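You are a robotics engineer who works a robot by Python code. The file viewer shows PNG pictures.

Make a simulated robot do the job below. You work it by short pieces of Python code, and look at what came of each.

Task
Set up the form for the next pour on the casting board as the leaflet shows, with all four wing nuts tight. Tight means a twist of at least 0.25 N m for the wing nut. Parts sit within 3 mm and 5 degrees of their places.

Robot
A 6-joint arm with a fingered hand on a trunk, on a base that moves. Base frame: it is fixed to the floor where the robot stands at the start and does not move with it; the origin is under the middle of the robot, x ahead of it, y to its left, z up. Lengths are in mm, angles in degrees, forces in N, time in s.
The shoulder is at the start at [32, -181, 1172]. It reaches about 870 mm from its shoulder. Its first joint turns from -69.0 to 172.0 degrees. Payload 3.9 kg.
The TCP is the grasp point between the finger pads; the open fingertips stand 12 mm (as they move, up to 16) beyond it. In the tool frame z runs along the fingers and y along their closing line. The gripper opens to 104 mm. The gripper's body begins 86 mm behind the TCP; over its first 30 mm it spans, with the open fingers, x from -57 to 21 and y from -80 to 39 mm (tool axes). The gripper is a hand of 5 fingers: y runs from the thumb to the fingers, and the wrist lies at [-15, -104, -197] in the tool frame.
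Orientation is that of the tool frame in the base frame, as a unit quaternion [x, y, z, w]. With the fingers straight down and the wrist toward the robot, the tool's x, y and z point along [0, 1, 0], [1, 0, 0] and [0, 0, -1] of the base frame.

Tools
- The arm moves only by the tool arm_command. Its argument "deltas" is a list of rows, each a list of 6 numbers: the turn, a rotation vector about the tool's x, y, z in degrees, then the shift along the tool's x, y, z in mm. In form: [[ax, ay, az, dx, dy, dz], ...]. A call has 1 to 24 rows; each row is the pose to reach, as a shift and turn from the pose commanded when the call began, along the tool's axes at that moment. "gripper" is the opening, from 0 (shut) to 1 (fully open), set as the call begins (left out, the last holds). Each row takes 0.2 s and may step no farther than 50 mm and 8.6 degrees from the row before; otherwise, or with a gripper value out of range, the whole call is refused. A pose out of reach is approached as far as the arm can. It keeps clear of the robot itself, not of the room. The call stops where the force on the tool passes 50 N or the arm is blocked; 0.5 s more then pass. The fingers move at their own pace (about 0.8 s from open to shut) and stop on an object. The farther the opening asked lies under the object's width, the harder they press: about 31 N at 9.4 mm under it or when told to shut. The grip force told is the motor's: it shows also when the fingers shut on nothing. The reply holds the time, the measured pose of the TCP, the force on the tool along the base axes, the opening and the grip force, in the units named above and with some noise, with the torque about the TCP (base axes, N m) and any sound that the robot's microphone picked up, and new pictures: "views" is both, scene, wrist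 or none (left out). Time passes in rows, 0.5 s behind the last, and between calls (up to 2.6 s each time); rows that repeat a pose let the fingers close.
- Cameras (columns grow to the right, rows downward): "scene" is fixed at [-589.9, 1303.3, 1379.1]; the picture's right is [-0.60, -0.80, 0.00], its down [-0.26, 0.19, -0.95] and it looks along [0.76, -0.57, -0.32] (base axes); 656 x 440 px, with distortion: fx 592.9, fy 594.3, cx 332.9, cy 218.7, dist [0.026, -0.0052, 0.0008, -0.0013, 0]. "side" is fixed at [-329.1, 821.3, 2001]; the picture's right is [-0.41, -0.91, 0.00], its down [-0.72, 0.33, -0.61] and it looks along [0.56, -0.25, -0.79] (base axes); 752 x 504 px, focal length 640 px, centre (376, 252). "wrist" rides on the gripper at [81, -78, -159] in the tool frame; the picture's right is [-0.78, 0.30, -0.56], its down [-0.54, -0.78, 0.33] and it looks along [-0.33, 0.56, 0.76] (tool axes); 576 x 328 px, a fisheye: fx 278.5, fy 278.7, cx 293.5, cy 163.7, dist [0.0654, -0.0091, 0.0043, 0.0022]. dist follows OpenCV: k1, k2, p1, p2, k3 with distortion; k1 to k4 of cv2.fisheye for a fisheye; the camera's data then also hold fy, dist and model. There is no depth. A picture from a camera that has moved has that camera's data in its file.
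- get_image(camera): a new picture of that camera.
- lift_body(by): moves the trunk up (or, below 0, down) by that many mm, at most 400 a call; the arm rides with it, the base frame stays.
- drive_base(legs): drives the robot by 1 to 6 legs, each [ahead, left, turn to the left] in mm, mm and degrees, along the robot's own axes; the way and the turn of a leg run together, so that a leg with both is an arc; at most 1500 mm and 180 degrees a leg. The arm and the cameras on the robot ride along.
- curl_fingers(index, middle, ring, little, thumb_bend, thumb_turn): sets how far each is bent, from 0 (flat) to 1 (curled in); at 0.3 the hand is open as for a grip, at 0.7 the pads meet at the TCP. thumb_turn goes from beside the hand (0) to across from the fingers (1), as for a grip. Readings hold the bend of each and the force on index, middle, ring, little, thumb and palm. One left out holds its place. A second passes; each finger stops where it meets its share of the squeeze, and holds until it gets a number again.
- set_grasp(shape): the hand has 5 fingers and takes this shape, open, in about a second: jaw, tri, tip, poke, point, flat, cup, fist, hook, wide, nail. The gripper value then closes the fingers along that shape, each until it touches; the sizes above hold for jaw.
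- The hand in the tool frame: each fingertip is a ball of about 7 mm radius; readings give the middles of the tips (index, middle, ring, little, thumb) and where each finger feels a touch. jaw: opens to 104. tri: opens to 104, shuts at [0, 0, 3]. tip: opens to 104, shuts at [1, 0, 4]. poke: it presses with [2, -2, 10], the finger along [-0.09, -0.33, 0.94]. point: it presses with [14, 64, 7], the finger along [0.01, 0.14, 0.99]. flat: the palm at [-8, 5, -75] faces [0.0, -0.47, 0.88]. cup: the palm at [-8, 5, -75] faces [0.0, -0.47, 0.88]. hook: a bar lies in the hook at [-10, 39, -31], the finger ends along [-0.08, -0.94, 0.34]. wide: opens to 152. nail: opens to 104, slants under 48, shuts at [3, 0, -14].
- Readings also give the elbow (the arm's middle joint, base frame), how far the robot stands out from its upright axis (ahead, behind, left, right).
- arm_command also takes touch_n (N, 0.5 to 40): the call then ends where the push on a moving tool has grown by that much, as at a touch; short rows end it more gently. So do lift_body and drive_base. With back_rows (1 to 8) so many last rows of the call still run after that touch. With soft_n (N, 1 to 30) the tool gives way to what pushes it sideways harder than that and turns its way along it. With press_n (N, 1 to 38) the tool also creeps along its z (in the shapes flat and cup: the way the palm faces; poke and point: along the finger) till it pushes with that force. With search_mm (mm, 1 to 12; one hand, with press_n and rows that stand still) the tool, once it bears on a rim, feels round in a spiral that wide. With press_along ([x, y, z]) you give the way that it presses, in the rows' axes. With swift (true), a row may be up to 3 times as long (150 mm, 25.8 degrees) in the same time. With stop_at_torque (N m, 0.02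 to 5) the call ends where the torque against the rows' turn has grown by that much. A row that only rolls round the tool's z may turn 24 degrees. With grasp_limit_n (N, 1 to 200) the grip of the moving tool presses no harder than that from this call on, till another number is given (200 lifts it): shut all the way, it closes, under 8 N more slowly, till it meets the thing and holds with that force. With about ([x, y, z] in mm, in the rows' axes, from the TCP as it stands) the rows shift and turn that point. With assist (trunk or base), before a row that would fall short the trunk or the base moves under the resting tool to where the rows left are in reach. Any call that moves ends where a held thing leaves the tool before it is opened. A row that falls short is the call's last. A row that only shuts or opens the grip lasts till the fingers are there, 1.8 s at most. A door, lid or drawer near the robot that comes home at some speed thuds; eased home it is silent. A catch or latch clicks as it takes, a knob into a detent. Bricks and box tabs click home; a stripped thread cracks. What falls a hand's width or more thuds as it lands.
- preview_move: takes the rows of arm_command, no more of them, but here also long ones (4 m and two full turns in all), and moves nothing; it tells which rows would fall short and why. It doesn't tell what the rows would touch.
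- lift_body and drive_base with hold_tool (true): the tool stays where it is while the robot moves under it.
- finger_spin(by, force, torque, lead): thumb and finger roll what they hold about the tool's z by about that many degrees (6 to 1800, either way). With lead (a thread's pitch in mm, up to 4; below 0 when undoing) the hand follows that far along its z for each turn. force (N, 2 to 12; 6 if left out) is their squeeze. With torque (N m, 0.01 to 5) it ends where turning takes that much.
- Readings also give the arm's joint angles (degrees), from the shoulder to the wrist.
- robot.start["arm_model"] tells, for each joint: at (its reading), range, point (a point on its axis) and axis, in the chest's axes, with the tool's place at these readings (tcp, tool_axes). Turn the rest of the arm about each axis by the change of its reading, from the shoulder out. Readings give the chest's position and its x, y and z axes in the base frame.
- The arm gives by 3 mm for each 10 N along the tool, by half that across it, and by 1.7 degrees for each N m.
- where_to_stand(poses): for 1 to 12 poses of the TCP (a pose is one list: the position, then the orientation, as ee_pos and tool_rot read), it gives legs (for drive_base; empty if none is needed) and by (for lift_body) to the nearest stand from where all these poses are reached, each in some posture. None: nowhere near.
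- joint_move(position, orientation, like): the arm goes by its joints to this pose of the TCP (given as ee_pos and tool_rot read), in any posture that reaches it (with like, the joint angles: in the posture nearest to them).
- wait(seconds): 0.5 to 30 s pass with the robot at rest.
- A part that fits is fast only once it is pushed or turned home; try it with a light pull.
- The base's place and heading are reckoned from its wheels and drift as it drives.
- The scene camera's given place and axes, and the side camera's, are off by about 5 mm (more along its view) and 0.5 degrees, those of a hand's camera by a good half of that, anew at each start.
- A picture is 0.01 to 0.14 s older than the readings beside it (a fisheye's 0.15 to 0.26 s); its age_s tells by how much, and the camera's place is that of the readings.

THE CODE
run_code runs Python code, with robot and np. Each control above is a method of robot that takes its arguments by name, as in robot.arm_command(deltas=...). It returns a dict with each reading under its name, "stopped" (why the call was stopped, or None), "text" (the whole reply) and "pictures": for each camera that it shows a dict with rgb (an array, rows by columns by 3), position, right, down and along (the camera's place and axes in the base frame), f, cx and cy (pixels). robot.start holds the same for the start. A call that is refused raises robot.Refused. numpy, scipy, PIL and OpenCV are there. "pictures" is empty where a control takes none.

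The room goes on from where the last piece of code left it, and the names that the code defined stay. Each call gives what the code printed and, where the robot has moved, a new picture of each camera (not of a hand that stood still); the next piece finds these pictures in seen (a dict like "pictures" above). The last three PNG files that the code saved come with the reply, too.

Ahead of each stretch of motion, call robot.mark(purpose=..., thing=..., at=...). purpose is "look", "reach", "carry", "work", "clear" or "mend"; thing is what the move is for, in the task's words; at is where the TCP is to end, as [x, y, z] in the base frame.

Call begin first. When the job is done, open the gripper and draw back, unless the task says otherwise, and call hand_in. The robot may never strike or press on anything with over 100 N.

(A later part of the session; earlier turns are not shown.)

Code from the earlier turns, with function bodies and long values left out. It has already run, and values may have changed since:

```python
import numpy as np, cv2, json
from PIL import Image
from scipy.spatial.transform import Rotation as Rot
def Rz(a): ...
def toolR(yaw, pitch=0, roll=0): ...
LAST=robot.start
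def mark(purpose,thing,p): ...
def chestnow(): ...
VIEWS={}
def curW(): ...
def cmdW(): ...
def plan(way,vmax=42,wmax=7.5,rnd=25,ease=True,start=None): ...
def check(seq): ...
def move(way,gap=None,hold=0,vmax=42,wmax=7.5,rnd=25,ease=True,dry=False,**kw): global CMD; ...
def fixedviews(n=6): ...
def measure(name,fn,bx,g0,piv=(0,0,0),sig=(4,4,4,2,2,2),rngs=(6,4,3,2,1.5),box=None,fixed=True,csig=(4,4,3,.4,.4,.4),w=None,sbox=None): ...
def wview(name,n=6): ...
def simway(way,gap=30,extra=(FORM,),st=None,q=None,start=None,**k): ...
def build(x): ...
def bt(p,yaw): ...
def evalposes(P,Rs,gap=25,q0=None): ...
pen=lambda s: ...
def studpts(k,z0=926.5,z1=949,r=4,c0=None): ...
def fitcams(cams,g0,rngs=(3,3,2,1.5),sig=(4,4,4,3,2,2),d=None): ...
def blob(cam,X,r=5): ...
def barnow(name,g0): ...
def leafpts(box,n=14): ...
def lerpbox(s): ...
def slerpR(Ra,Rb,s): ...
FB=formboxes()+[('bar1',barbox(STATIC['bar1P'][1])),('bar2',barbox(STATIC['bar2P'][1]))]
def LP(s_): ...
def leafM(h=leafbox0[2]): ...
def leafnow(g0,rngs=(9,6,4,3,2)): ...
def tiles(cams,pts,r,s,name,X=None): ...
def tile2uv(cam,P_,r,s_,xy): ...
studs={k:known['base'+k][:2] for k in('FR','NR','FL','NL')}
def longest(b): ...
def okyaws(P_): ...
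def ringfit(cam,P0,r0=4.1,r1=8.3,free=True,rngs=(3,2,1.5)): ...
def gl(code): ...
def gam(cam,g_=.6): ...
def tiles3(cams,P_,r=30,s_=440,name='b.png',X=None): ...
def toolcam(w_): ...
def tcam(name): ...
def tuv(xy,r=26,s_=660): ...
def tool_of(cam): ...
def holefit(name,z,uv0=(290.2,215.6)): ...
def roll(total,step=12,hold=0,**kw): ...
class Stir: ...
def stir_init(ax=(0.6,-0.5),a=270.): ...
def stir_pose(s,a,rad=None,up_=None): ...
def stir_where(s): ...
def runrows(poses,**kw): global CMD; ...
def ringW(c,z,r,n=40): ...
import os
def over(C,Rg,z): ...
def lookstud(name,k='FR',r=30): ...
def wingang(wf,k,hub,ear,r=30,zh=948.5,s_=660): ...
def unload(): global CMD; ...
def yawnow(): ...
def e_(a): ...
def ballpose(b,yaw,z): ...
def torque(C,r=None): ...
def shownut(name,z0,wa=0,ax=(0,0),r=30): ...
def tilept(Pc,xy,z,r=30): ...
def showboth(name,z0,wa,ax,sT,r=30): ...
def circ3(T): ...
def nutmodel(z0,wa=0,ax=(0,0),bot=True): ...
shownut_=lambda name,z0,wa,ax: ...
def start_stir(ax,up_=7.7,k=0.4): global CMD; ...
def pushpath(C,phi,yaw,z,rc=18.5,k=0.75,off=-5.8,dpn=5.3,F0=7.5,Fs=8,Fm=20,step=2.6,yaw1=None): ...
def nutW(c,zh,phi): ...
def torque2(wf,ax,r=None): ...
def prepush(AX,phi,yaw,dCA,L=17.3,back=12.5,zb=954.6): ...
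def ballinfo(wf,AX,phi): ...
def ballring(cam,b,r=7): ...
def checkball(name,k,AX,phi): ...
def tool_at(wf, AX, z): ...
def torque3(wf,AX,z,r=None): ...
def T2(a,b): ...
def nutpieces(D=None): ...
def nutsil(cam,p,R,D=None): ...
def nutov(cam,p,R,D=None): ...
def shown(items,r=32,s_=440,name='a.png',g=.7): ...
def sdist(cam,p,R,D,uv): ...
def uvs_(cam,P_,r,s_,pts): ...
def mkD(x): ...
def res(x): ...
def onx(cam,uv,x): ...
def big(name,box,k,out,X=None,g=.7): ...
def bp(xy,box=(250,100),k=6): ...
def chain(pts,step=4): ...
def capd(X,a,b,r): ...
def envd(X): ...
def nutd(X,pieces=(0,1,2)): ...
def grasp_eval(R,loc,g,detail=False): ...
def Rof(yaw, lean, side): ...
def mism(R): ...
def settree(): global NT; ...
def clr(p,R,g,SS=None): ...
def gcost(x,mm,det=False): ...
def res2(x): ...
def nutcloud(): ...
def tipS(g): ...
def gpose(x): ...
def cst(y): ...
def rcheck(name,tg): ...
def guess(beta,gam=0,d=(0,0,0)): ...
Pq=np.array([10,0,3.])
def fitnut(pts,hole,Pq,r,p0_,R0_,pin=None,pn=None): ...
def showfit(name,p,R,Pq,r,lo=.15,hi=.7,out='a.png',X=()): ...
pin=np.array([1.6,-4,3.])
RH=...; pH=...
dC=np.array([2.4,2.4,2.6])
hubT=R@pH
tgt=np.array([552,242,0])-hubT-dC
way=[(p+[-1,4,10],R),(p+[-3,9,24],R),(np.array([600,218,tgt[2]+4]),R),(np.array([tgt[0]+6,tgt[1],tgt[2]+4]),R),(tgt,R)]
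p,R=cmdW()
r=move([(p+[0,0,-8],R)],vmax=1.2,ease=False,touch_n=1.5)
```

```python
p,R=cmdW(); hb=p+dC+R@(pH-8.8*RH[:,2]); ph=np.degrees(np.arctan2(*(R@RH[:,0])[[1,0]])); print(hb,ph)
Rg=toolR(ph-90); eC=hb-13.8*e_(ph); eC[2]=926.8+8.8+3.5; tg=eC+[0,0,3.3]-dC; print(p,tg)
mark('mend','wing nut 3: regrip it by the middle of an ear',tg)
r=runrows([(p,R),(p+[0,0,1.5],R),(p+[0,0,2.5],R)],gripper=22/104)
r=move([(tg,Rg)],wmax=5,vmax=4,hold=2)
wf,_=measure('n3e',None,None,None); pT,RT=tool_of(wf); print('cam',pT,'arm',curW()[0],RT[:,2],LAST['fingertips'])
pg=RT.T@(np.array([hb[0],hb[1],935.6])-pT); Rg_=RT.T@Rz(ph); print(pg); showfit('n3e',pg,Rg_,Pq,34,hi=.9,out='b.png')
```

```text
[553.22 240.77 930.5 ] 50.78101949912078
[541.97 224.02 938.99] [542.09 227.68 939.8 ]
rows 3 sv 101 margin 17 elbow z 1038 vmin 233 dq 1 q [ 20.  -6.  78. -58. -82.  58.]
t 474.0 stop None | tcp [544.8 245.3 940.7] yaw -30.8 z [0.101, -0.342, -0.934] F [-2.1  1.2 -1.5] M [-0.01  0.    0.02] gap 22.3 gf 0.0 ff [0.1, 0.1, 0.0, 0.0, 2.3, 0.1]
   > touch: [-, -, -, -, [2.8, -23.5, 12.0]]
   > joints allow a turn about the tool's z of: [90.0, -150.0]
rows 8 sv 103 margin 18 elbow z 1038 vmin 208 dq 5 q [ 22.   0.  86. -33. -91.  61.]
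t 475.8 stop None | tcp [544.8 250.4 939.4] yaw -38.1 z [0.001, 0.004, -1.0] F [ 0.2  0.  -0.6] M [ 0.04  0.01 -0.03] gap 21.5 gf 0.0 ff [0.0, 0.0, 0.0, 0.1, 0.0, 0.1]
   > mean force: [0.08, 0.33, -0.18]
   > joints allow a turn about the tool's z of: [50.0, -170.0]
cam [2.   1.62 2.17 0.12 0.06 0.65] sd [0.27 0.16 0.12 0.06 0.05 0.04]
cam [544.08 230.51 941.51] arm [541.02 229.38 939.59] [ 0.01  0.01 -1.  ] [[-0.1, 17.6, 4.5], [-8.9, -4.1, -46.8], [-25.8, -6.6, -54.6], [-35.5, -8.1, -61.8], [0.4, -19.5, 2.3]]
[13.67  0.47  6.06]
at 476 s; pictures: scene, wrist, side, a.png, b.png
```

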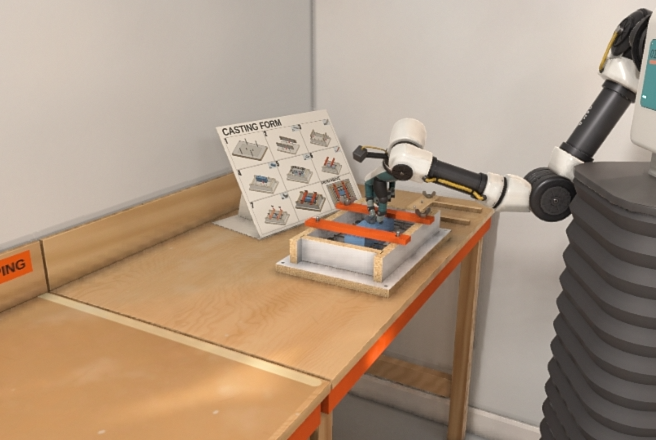

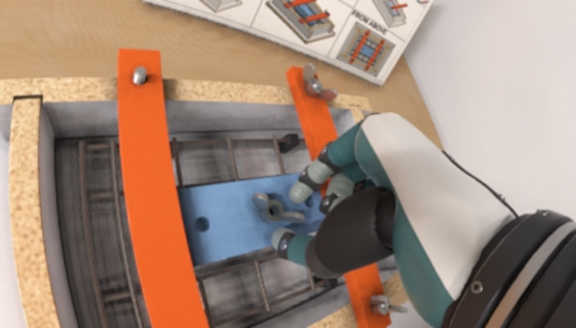

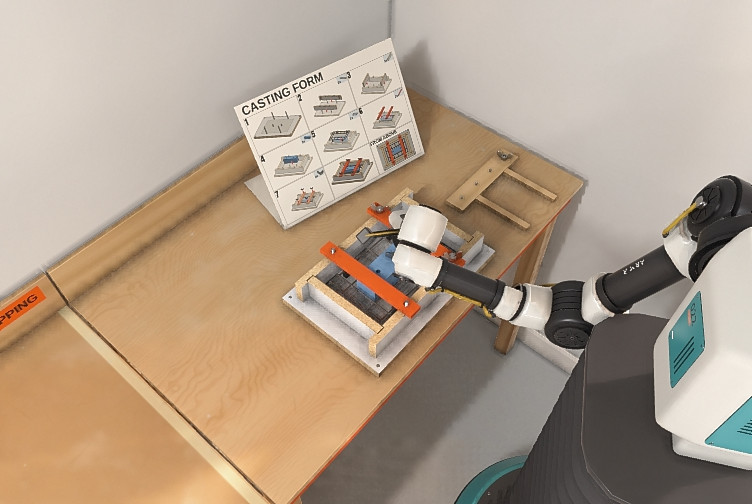

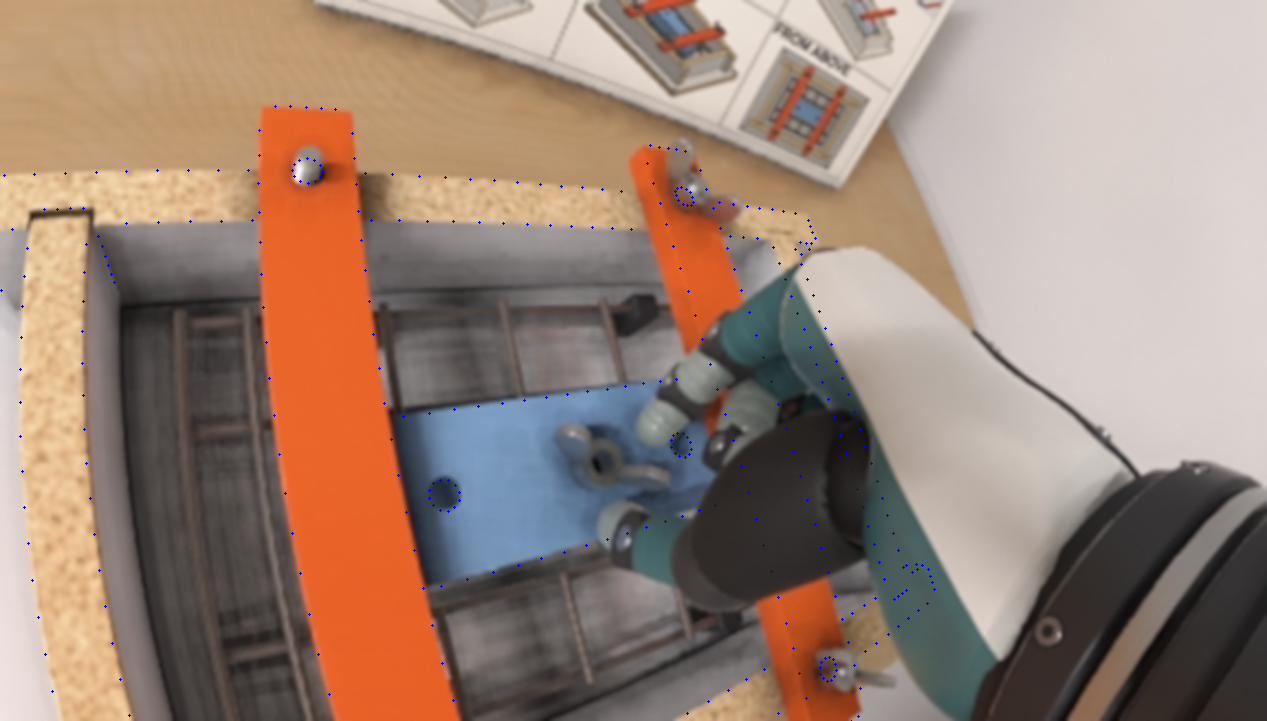

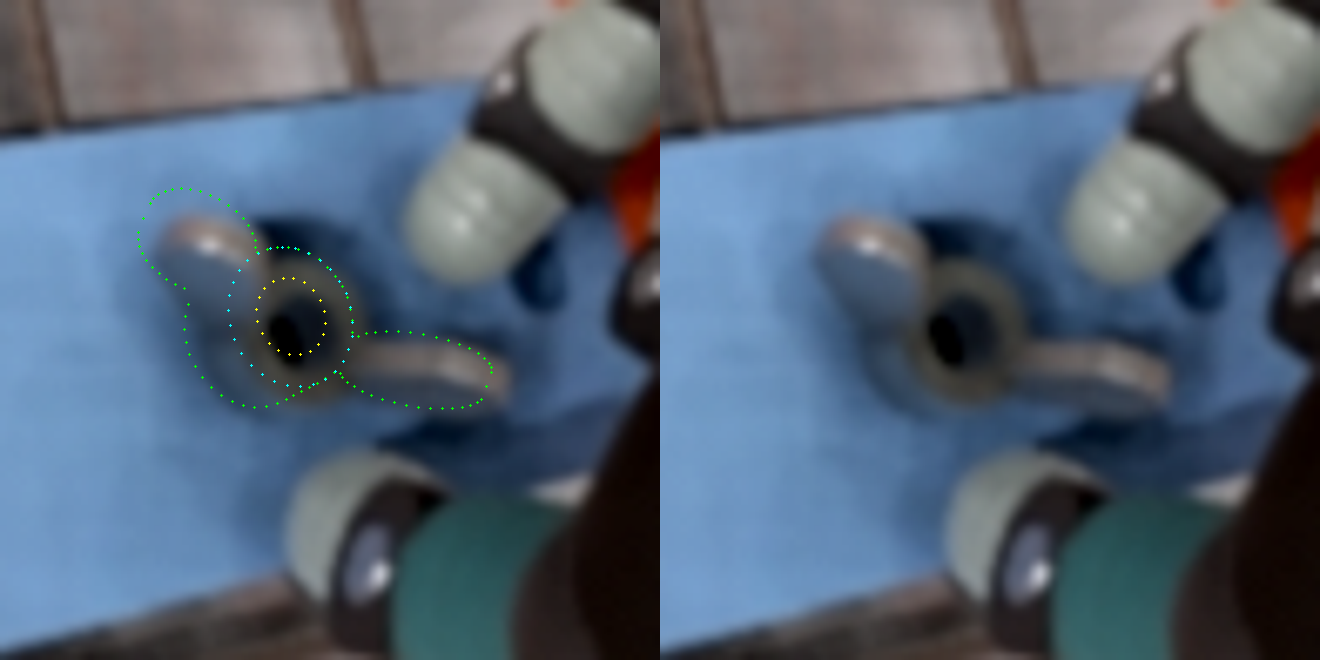

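```python
hT=tilept(Pq,(302,330),6.06,r=34); print(hT)
p,R=cmdW(); p2=p+R@np.array([hT[0]-14.2,hT[1]+1.2,0])
r=runrows([(p2,R)]*2)
r=runrows([(p2,R)]*7,gripper=0,grasp_limit_n=20); print(r['fingertips'],r.get('touch'))
wf,_=measure('n3f',None,None,None); pT,RT=tool_of(wf); print('cam',pT,'arm',curW()[0],RT[:,2])
pg=np.array([14.2,-2,pT[2]-935.6]); Rg_=np.diag([1.,-1,-1]); showfit('n3f',pg,Rg_,Pq,34,hi=.9,out='b.png'); os.remove('a.png')
```

```text
[12.03 -0.26  6.06]
rows 2 sv 109 margin 23 elbow z 1039 vmin 206 dq 0 q [ 21.   0.  87. -33. -91.  61.]
t 476.3 stop None | tcp [544.5 246.  940. ] yaw -38.0 z [0.001, 0.004, -1.0] F [-0.3  0.9  0.4] M [0.01 0.   0.02] gap 21.5 gf 0.1 ff [0.0, 0.0, 0.1, 0.1, 0.0, 0.1]
   > joints allow a turn about the tool's z of: [50.0, -170.0]
rows 7 sv 109 margin 23 elbow z 1039 vmin 206 dq 1 q [ 21.   0.  87. -33. -91.  61.]
t 478.8 stop None | tcp [544.6 246.1 940. ] yaw -38.1 z [0.001, 0.002, -1.0] F [ 0.1 -0.2  0.5] M [0.   0.01 0.02] gap 0.1 gf 19.6 ff [19.7, 0.0, 0.0, 0.2, 19.7, 0.0]
   > mean force: [-0.07, 0.16, 0.16]
   > touch: [[0.3, 3.0, 3.3], -, -, -, [-0.2, 0.7, 3.1]]
   > joints allow a turn about the tool's z of: [50.0, -170.0]
[[1.2, 7.7, 3.5], [-8.6, -3.4, -58.4], [-25.2, -5.6, -65.0], [-38.1, -6.3, -69.8], [-0.9, -4.5, 3.1]] [[0.3, 3.0, 3.3], None, None, None, [-0.2, 0.7, 3.1]]
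cam [1.61 0.76 0.94 0.04 0.01 0.65] sd [0.27 0.15 0.12 0.06 0.05 0.04]
cam [542.64 228.41 940.81] arm [540.8  225.04 940.19] [ 0.01  0.   -1.  ]
at 479 s; pictures: scene, wrist, side, b.png
```

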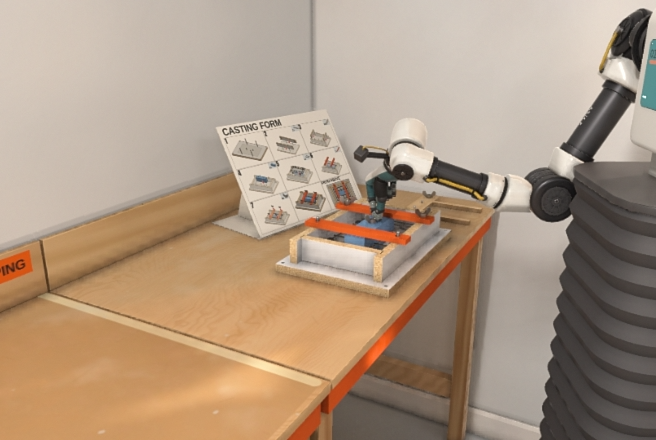

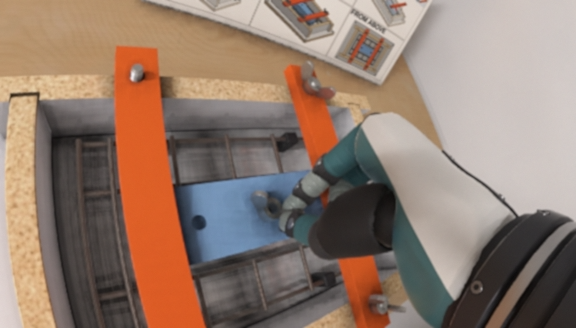

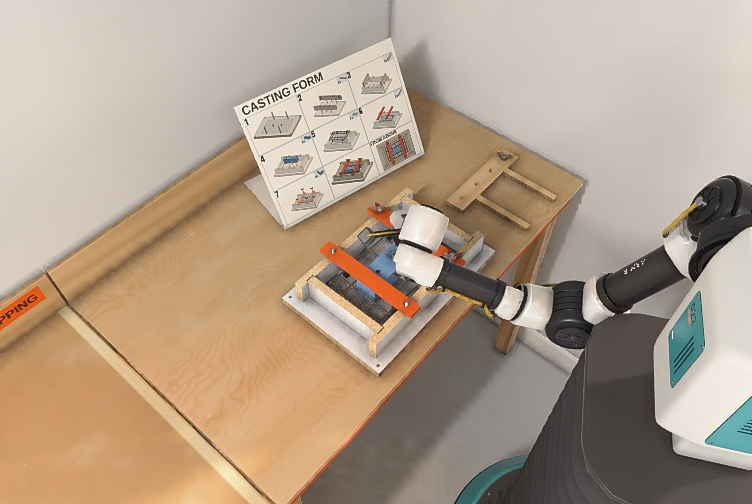

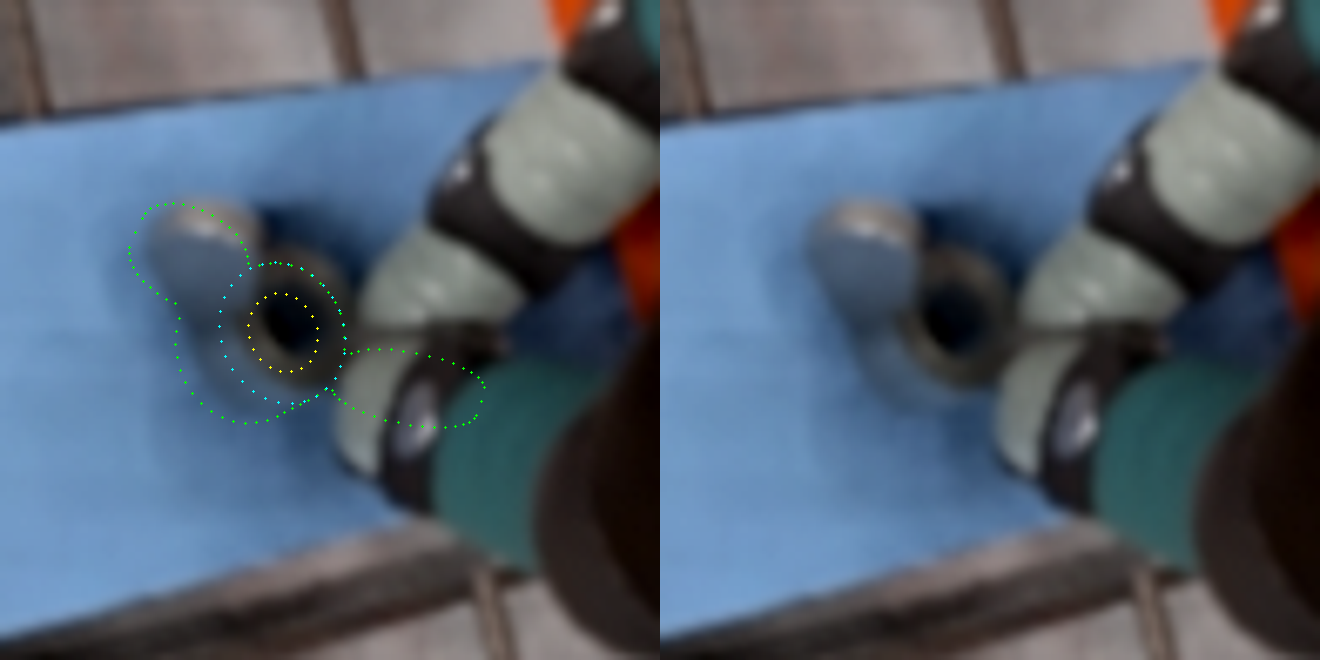

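```python
hT=tilept(Pq,(295,315),5.6,r=34); print(hT); k='FL'; c=studs[k]
def overh(c_,Rg,z,h): q_=np.array([c_[0],c_[1],0.])-Rg@np.array([h[0],h[1],0]); q_[2]=z; return q_
Rc,pc=chestnow(); ys=np.arange(80,-61,-10); q,sv,mg,cl,hc=evalposes([overh(c,toolR(y),958,hT) for y in ys],[toolR(y) for y in ys]); print(list(zip(ys,sv.round(),mg.round(),hc.round())))
p,R=cmdW(); Rg=toolR(65); tg=overh(c-[2.8,2],Rg,973,hT)
way=[(p+[0,0,30],R),(np.array([580,265,985.]),toolR(0)),(tg+[-6,-4,10],toolR(58)),(tg,Rg)]
o=simway(way,5,extra=FB)[0]; print(o); assert o['sv']>30 and o['err']>-2 and o['leaf']>20
mark('carry','wing nut 3',overh(c,Rg,956,hT))
r=move([(p+[0,0,12],R)],vmax=5,ease=False); assert r['grasp_force']>12 and r['finger forces'][0]>10
r=move(way,hold=2,vmax=20,wmax=6,rnd=14); print(r['fingertips'],r.get('touch'))
wf,_=measure('n3g',None,None,None); pT,RT=tool_of(wf); pA,RA=curW()
print('tool cam',pT,RT[:,2],'arm',pA,RA[:,2]); sT=RT.T@(np.array([*c,949])-pT); print('stud top in tool',sT)
t_=np.arange(16)*2*np.pi/16
def studring(sT): return [(sT+np.stack([4*np.cos(t_),4*np.sin(t_),0*t_],1),(255,0,0))]
pH=np.array([*hT[:2],5.6]); RH=np.diag([1.,-1,-1]); showfit('n3g',pH,RH,Pq,34,hi=.9,out='b.png',X=studring(sT)); os.remove('a.png')
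```

```text
[13.57  0.59  5.6 ]
[(np.int64(80), np.float64(-1.0), np.float64(5.0), np.float64(148.0)), (np.int64(70), np.float64(35.0), np.float64(37.0), np.float64(146.0)), (np.int64(60), np.float64(56.0), np.float64(37.0), np.float64(145.0)), (np.int64(50), np.float64(72.0), np.float64(36.0), np.float64(146.0)), (np.int64(40), np.float64(84.0), np.float64(35.0), np.float64(148.0)), (np.int64(30), np.float64(93.0), np.float64(33.0), np.float64(152.0)), (np.int64(20), np.float64(99.0), np.float64(31.0), np.float64(158.0)), (np.int64(10), np.float64(100.0), np.float64(29.0), np.float64(162.0)), (np.int64(0), np.float64(97.0), np.float64(26.0), np.float64(165.0)), (np.int64(-10), np.float64(93.0), np.float64(24.0), np.float64(168.0)), (np.int64(-20), np.float64(88.0), np.float64(23.0), np.float64(172.0)), (np.int64(-30), np.float64(80.0), np.float64(21.0), np.float64(177.0)), (np.int64(-40), np.float64(70.0), np.float64(20.0), np.float64(179.0)), (np.int64(-50), np.float64(56.0), np.float64(20.0), np.float64(182.0)), (np.int64(-60), np.float64(36.0), np.float64(19.0), np.float64(185.0))]
{'leaf': 157, 'room': 486, 'table': 81, 'far': 37, 'near': 60, 'eR': 81, 'eL': 71, 'coreP': 9, 'sFL': 14, 'sFR': 75, 'sNL': 93, 'sNR': 59, 'bar1': 21, 'bar2': 9, 'armroom': 373, 'arm': 98, 'sv': 54, 'mg': 21, 'err': 0}
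rows 3 sv 109 margin 22 elbow z 1039 vmin 207 dq 1 q [ 22.   0.  88. -33. -93.  60.]
t 479.8 stop None | tcp [544.6 246.4 952.1] yaw -38.1 z [0.003, 0.005, -1.0] F [-0.3 -0.9 -0.2] M [-0.02  0.01  0.02] gap 0.1 gf 19.7 ff [19.6, 0.1, 0.1, 0.0, 19.7, 0.0]
   > touch: [[1.0, 2.8, 4.8], -, -, -, [-0.1, 0.5, 3.2]]
   > joints allow a turn about the tool's z of: [50.0, -160.0]
rows 21 sv 54 margin 20 elbow z 1043 vmin 171 dq 8 q [ 51.  15.  51.  37. -77. -47.]
t 484.3 stop None | tcp [661.6 335.4 972.4] yaw 66.1 z [0.005, 0.006, -1.0] F [ 1.3 -0.5 -0.2] M [-0.    0.01  0.01] gap 0.1 gf 19.8 ff [19.8, 0.0, 0.0, 0.1, 19.7, 0.1]
   > mean force: [-0.16, 0.03, -0.1]
   > touch: [[0.9, 2.9, 3.8], -, -, -, [1.5, 0.2, 2.7]]
   > joints allow a turn about the tool's z of: [120.0, -10.0]
[[1.2, 7.7, 3.5], [-8.6, -3.4, -58.4], [-24.7, -4.2, -66.6], [-37.0, -4.9, -71.3], [-0.7, -5.5, 2.9]] [[0.9, 2.9, 3.8], None, None, None, [1.5, 0.2, 2.7]]
cam [ 0.38  3.45  3.83 -1.04  0.49 -0.05] sd [0.32 0.29 0.19 0.08 0.08 0.04]
tool cam [661.44 312.39 977.02] [ 0.01 -0.01 -1.  ] arm [659.41 312.21 972.63] [ 0.01  0.01 -1.  ]
stud top in tool [12.76  2.66 27.81]
at 484 s; pictures: scene, wrist, side, b.png
```

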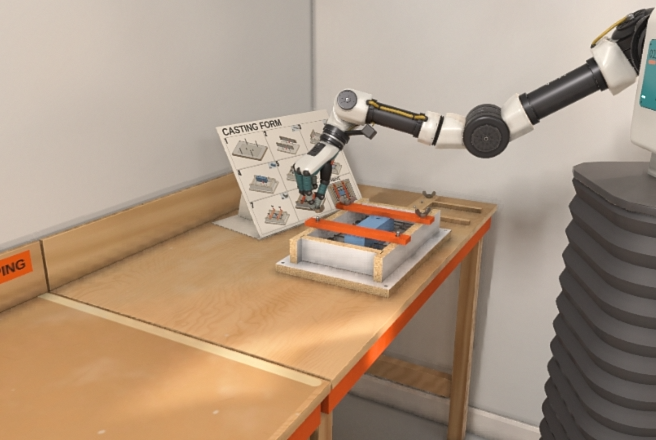

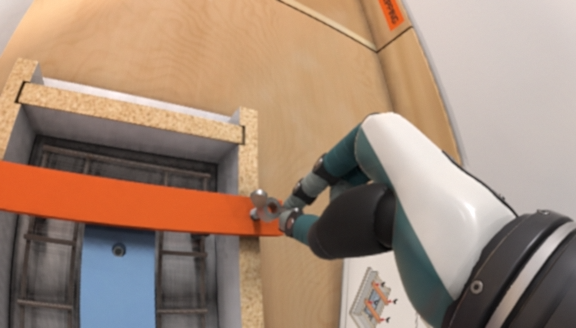

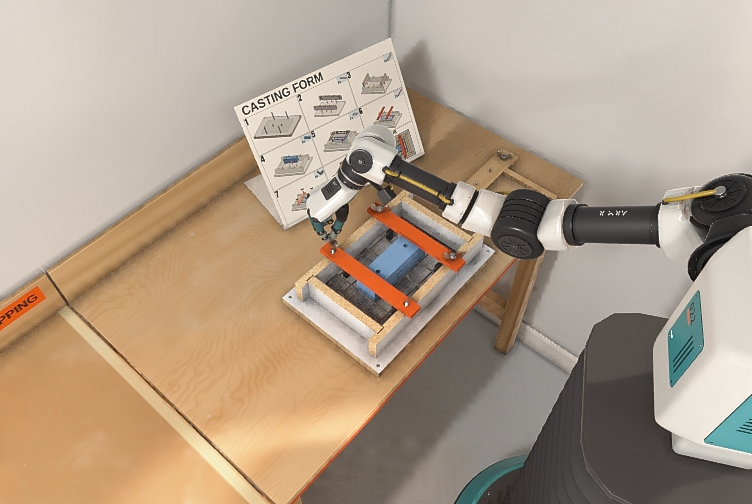

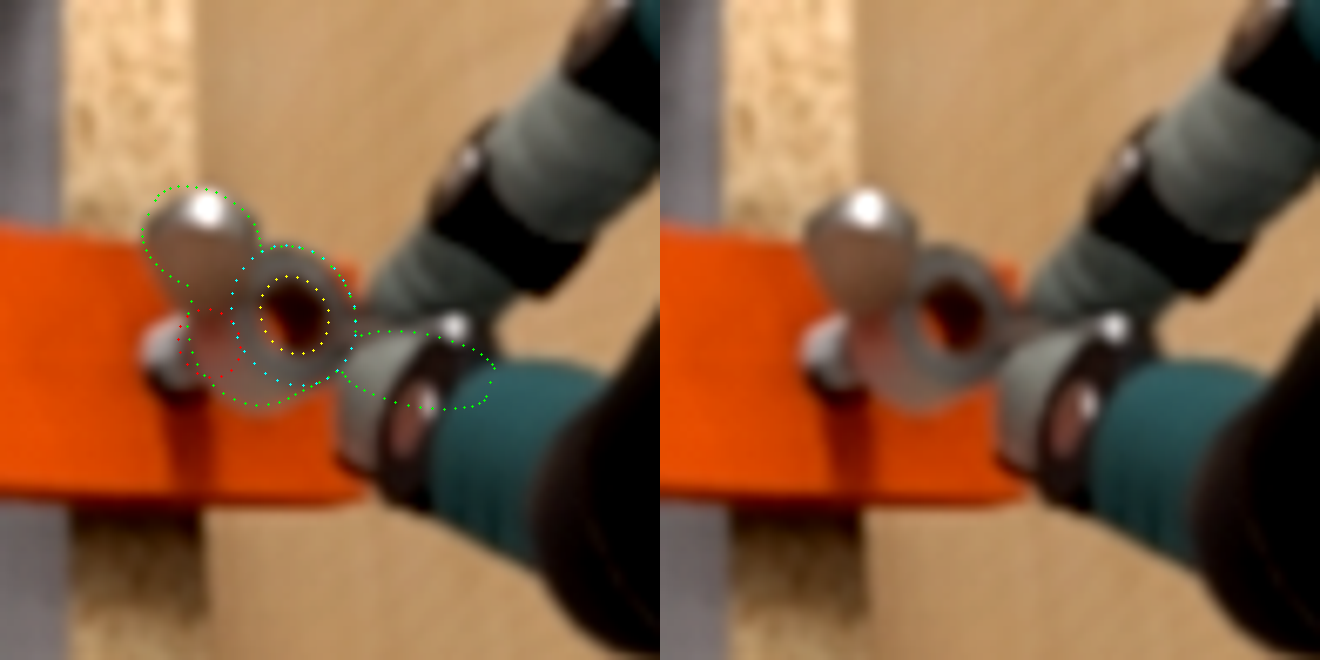

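```python
pin=np.array([0.5,1.5,3.3])
pH,RH=fitnut([(148,250),(160,208),(205,187),(245,208),(258,245),(172,292),(192,370),(215,402),(255,416),(300,402),(335,375),(290,243),(335,265),(357,310),(420,312),(470,318)],(293,314),Pq,34,pH,RH,pin,None)
nb=pH-8.8*RH[:,2]; print('bottom centre',nb)
Xs=studring(sT)+[(sT+[0,0,9.7]+np.stack([4*np.cos(t_),4*np.sin(t_),0*t_],1),(0,0,255)),(sT+[0,0,9.7]+np.stack([5.2*np.cos(t_),5.2*np.sin(t_),0*t_],1),(255,255,255))]
showfit('n3g',pH,RH,Pq,30,hi=.9,lo=.05,out='b.png',X=Xs)
fv=fixedviews(); ims=[]
for cam in fv:
    c2=dict(cam); c2['rgb']=(255*(cam['rgb']/255.)**.75).astype(np.uint8); X=nutov(cam,pT+RT@pH,RT@RH)+[(ringW(c,949,4,16),(255,0,0)),(ringW(c,939.3,4,16),(0,0,255))]
    tiles([c2],[np.array([*c,960])],36,450,'t.png',X); a=np.array(Image.open('t.png')); tiles([c2],[np.array([*c,960])],36,450,'t.png'); ims.append(np.vstack([a,np.array(Image.open('t.png'))]))
os.remove('t.png'); Image.fromarray(np.hstack(ims)).save('a.png')
```

```text
p [14.4 -0.3  3.4] axis [-0.02  0.16 -0.99] wing [ 0.99 -0.11 -0.03] n [-0.12 -0.98 -0.16] cost 12.7 sd [0.5 0.5 1.  1.3 2.  1.3]
pinch in nut frame [-14.   -0.1   0.7]
bottom centre [14.51 -1.69 12.13]
at 484 s; pictures: b.png, a.png
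```

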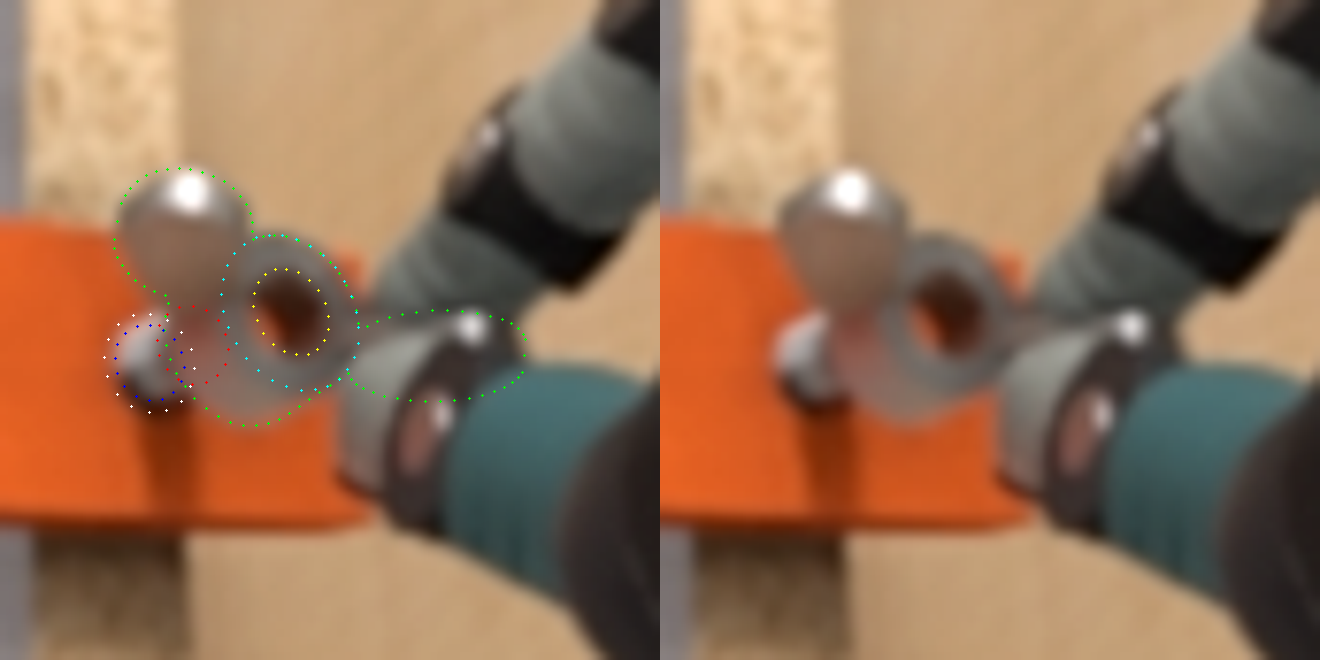

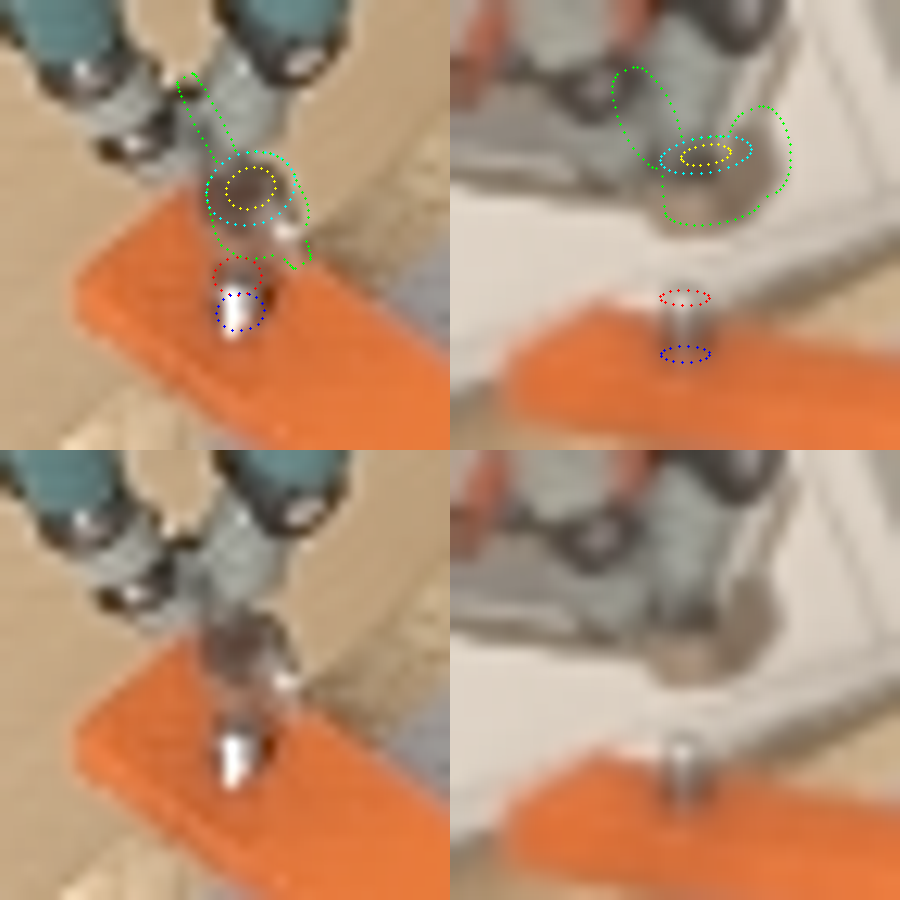

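```python
print('upright test'); pu,Ru=fitnut([(155,255),(170,222),(205,213),(245,222),(268,255),(175,290),(205,360),(230,402),(275,418),(320,405),(310,260),(350,285),(370,330),(400,342),(460,340),(500,358),(512,385),(495,412),(440,412)],(302,330),Pq,34,np.array([12,-.3,6.]),np.diag([1.,-1,-1]))
print('true axis in tool',(tool_of(VIEWS['n3e'])[1].T@[0,0,1]).round(2))
ims=[]
for nm in ('n3e','n3f','n3g'):
    c2=tcam(nm); c2['rgb']=(255*(c2['rgb']/255.)**.6).astype(np.uint8); tiles([c2],[np.array([13.5,0,6.])],22,460,'t.png'); im=np.array(Image.open('t.png'))
    for g_ in range(0,460,46): im[g_,::4]=255; im[::4,g_]=255
    ims.append(im)
os.remove('t.png'); Image.fromarray(np.hstack(ims)).save('a.png')
```

```text
upright test
p [12.  -0.6  4.3] axis [-0.  0. -1.] wing [ 1.   -0.07 -0.  ] n [-0.07 -1.   -0.  ] cost 8.2 sd [0.7 0.8 1.6 1.  1.4 0.8]
true axis in tool [ 0.01  0.   -1.  ]
at 484 s; pictures: a.png
```

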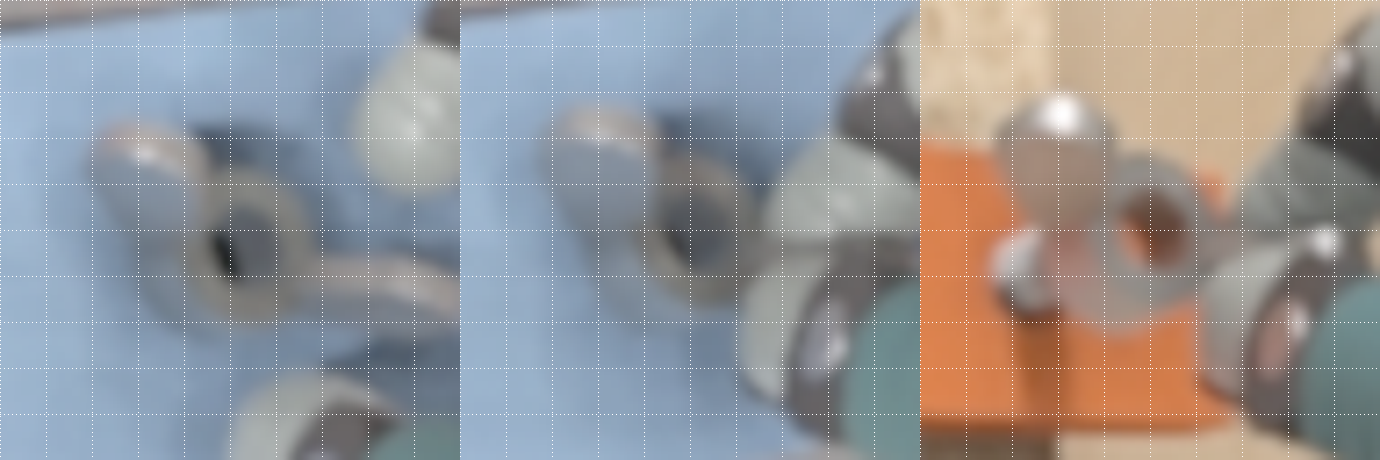

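```python
axH=np.array([-0.02,0.14,-0.99]); axH/=np.linalg.norm(axH); exH=np.array([0.99,-0.11,-0.03]); exH-=axH*(exH@axH); exH/=np.linalg.norm(exH); RH=np.stack([exH,np.cross(axH,exH),axH],1); pH=np.array([13.6,0.5,5.4]); nb=pH-8.8*axH
def upright(R,ax):
    a=R@ax; w_=np.cross(a,[0,0,1]); return Rot.from_rotvec(w_/np.linalg.norm(w_)*np.arcsin(np.linalg.norm(w_))).as_matrix()@R
p,R=cmdW(); dCA=pT-p; print(dCA)
Rg=upright(R,axH); tg=np.array([*c,949+3.5])-Rg@nb-dCA; print(tg-p,nb)
r=move([(tg+[0,0,6],Rg),(tg,Rg)],vmax=5,wmax=4,rnd=2,hold=3)
def nutcheck(name,k,pH,RH):
    c=studs[k]; wf,_=measure(name,None,None,None); pT,RT=tool_of(wf); nb=pH-8.8*RH[:,2]; print('cam',pT,'arm',curW()[0],'nut bottom - stud top',pT+RT@nb-[*c,949],'axis',RT@RH[:,2]); fv=fixedviews(); ims=[]
    for cam,r_ in ((wf,24),(fv[0],30),(fv[1],30)):
        c2=dict(cam); c2['rgb']=(255*(cam['rgb']/255.)**.7).astype(np.uint8); X=nutov(cam,pT+RT@pH,RT@RH)+[(ringW(c,949,4,16),(255,0,0)),(ringW(c,939.3,4,16),(0,0,255))]
        tiles([c2],[np.array([*c,954])],r_,460,'t.png',X); a=np.array(Image.open('t.png')); tiles([c2],[np.array([*c,954])],r_,460,'t.png'); ims.append(np.vstack([a,np.array(Image.open('t.png'))]))
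    os.remove('t.png'); Image.fromarray(np.hstack(ims)).save('a.png'); return wf,pT,RT
wf,pT,RT=nutcheck('n3h',k,pH,RH)
```

```text
[0.79 0.66 4.02]
[  1.65   0.75 -10.17] [13.78 -0.73 14.11]
rows 8 sv 59 margin 38 elbow z 1133 vmin 165 dq 3 q [ 45.  18.  58.  45. -72. -49.]
t 486.0 stop None | tcp [664.9 336.4 961.7] yaw 66.3 z [0.078, 0.116, -0.99] F [-0.2  0.3 -0.1] M [0.02 0.   0.  ] gap 0.1 gf 20.3 ff [19.8, 0.0, 0.0, 0.0, 19.7, 0.0]
   > mean force: [-0.2, 0.16, 0.11]
   > touch: [[1.5, 3.5, 3.5], -, -, -, [1.6, -0.3, 3.7]]
   > joints allow a turn about the tool's z of: [130.0, -20.0]
cam [ 1.93  3.67  2.36 -0.96  0.61 -0.03] sd [0.26 0.22 0.21 0.07 0.07 0.05]
cam [664.89 312.69 966.4 ] arm [662.67 313.18 961.93] nut bottom - stud top [ 2.07 -0.58  2.78] axis [-0.01  0.02  1.  ]
at 486 s; pictures: scene, wrist, side, a.png
```

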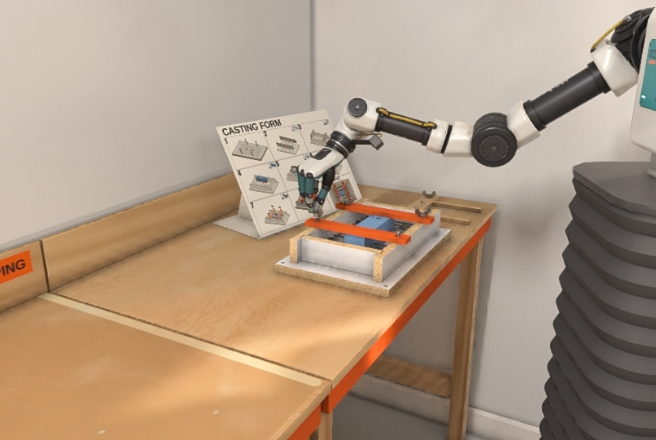

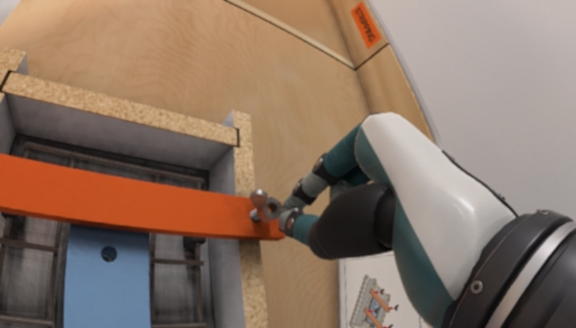

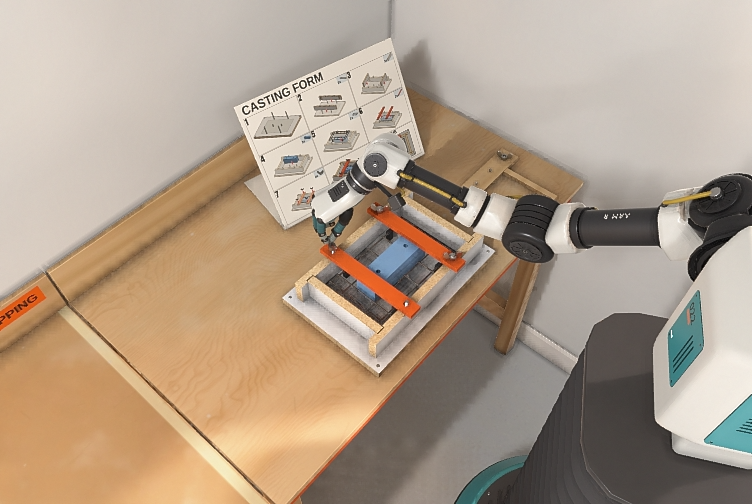

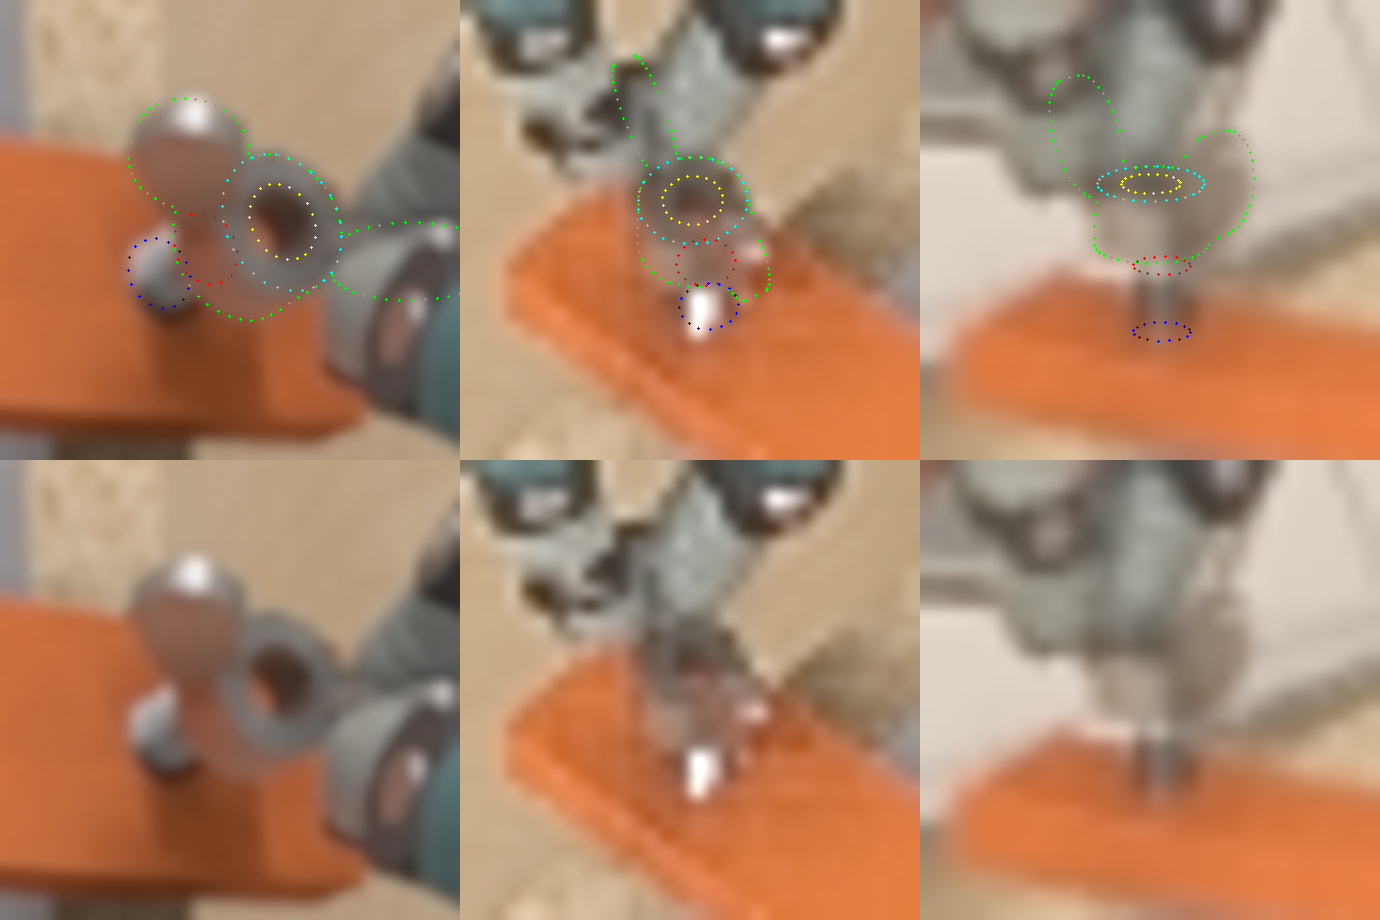

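```python
p,R=cmdW()
r=move([(p+[-2.1,0.5,-0.8],R)],vmax=3,ease=False,hold=3)
wf,pT,RT=nutcheck('n3i',k,pH,RH)
```

```text
rows 4 sv 65 margin 41 elbow z 1130 vmin 164 dq 1 q [ 44.  18.  59.  45. -72. -48.]
t 486.9 stop None | tcp [662.6 335.8 961.5] yaw 66.3 z [0.078, 0.116, -0.99] F [0.7 0.2 0.2] M [ 0.02 -0.01 -0.05] gap 0.1 gf 19.6 ff [19.8, 0.0, 0.1, 0.0, 19.7, 0.0]
   > mean force: [0.12, -0.17, 0.02]
   > touch: [[1.6, 3.3, 3.2], -, -, -, [1.5, 0.2, 3.3]]
   > joints allow a turn about the tool's z of: [130.0, -20.0]
cam [ 0.73  4.14  2.17 -1.07  0.71 -0.09] sd [0.25 0.23 0.2  0.07 0.07 0.05]
cam [662.65 312.66 965.19] arm [660.36 312.52 961.73] nut bottom - stud top [-0.17 -0.62  1.56] axis [-0.01  0.02  1.  ]
at 487 s; pictures: scene, wrist, side, a.png
```

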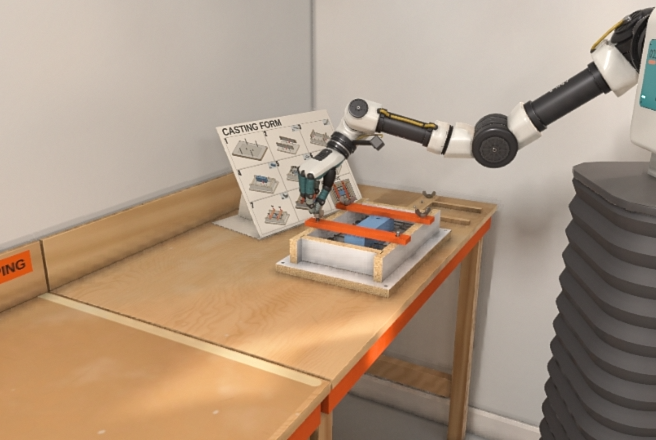

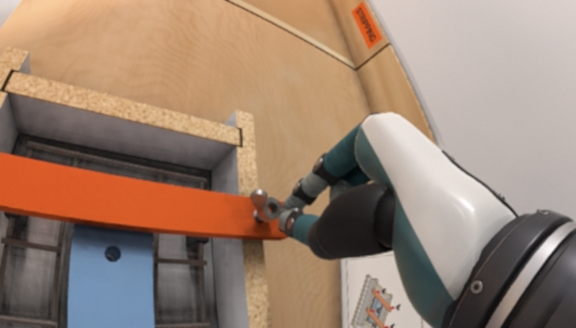

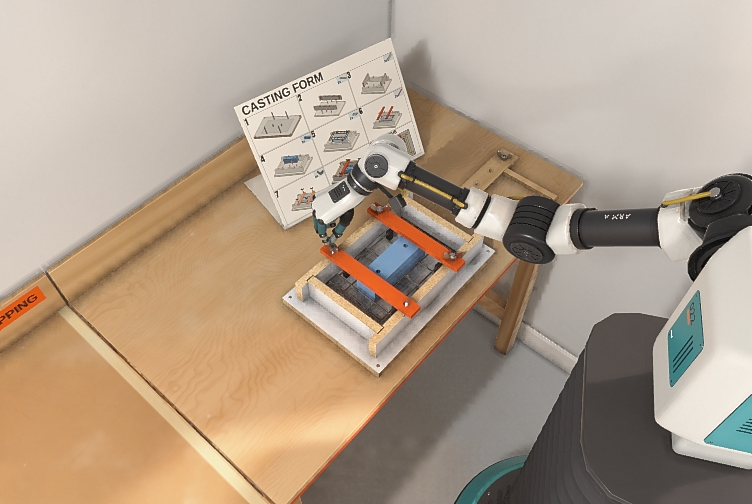

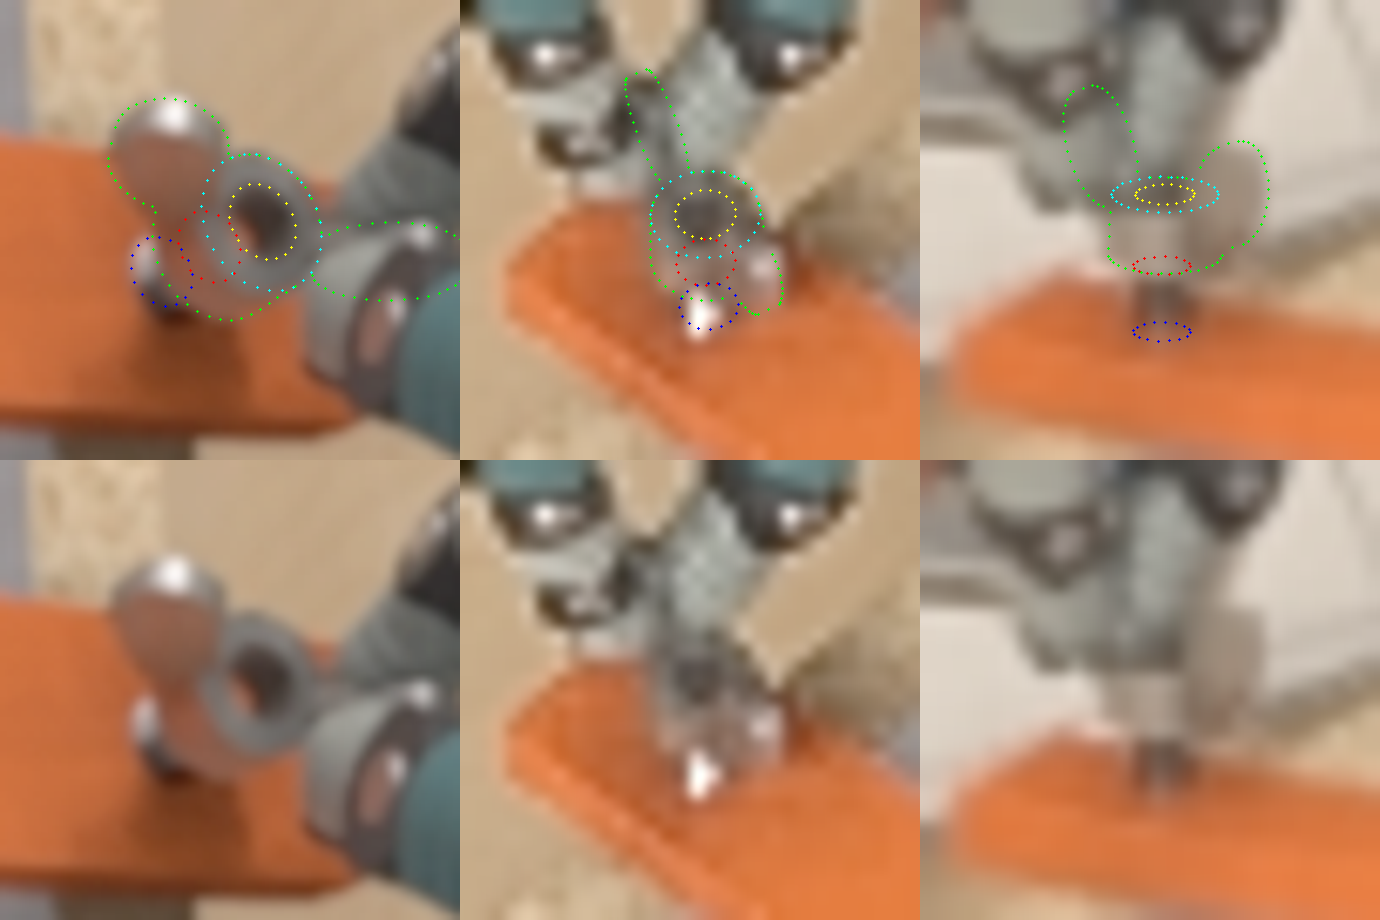

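```python
p,R=cmdW(); z0=curW()[0][2]
r=move([(p+[0,0.4,-1.2],R),(p+[0,0.4,-8.5],R)],vmax=1.2,rnd=0,ease=False,touch_n=2,hold=2); print('down',z0-curW()[0][2])
wf,pT,RT=nutcheck('n3j',k,pH,RH)
```

```text
rows 10 sv 63 margin 41 elbow z 1130 vmin 164 dq 1 q [ 44.  18.  58.  45. -71. -49.]
t 488.9 stop stopped in row 7: the force on the tool changed by as much as was asked; the commanded pose now lies on the row's line, as far along as the tool got | tcp [662.  337.4 956.2] yaw 66.3 z [0.078, 0.116, -0.99] F [ 0.2 -1.9  0.3] M [-0.01 -0.    0.  ] gap 0.1 gf 20.5 ff [19.0, 0.0, 0.0, 0.0, 21.0, 0.0]
   > touch: [[1.0, 3.8, 3.5], -, -, -, [-0.3, -0.6, 3.0]]
   > joints allow a turn about the tool's z of: [130.0, -20.0]
   > stopped in row 7: the force on the tool changed by as much as was asked; the commanded pose now lies on the row's line, as far along as the tool got
down 5.301448317018298
cam [ 1.38  3.5   2.63 -0.94  0.52 -0.01] sd [0.24 0.21 0.2  0.07 0.07 0.05]
cam [662.79 313.4  959.56] arm [659.85 314.22 956.43] nut bottom - stud top [-0.05  0.13 -4.05] axis [-0.01  0.02  1.  ]
at 489 s; pictures: scene, wrist, side, a.png
```

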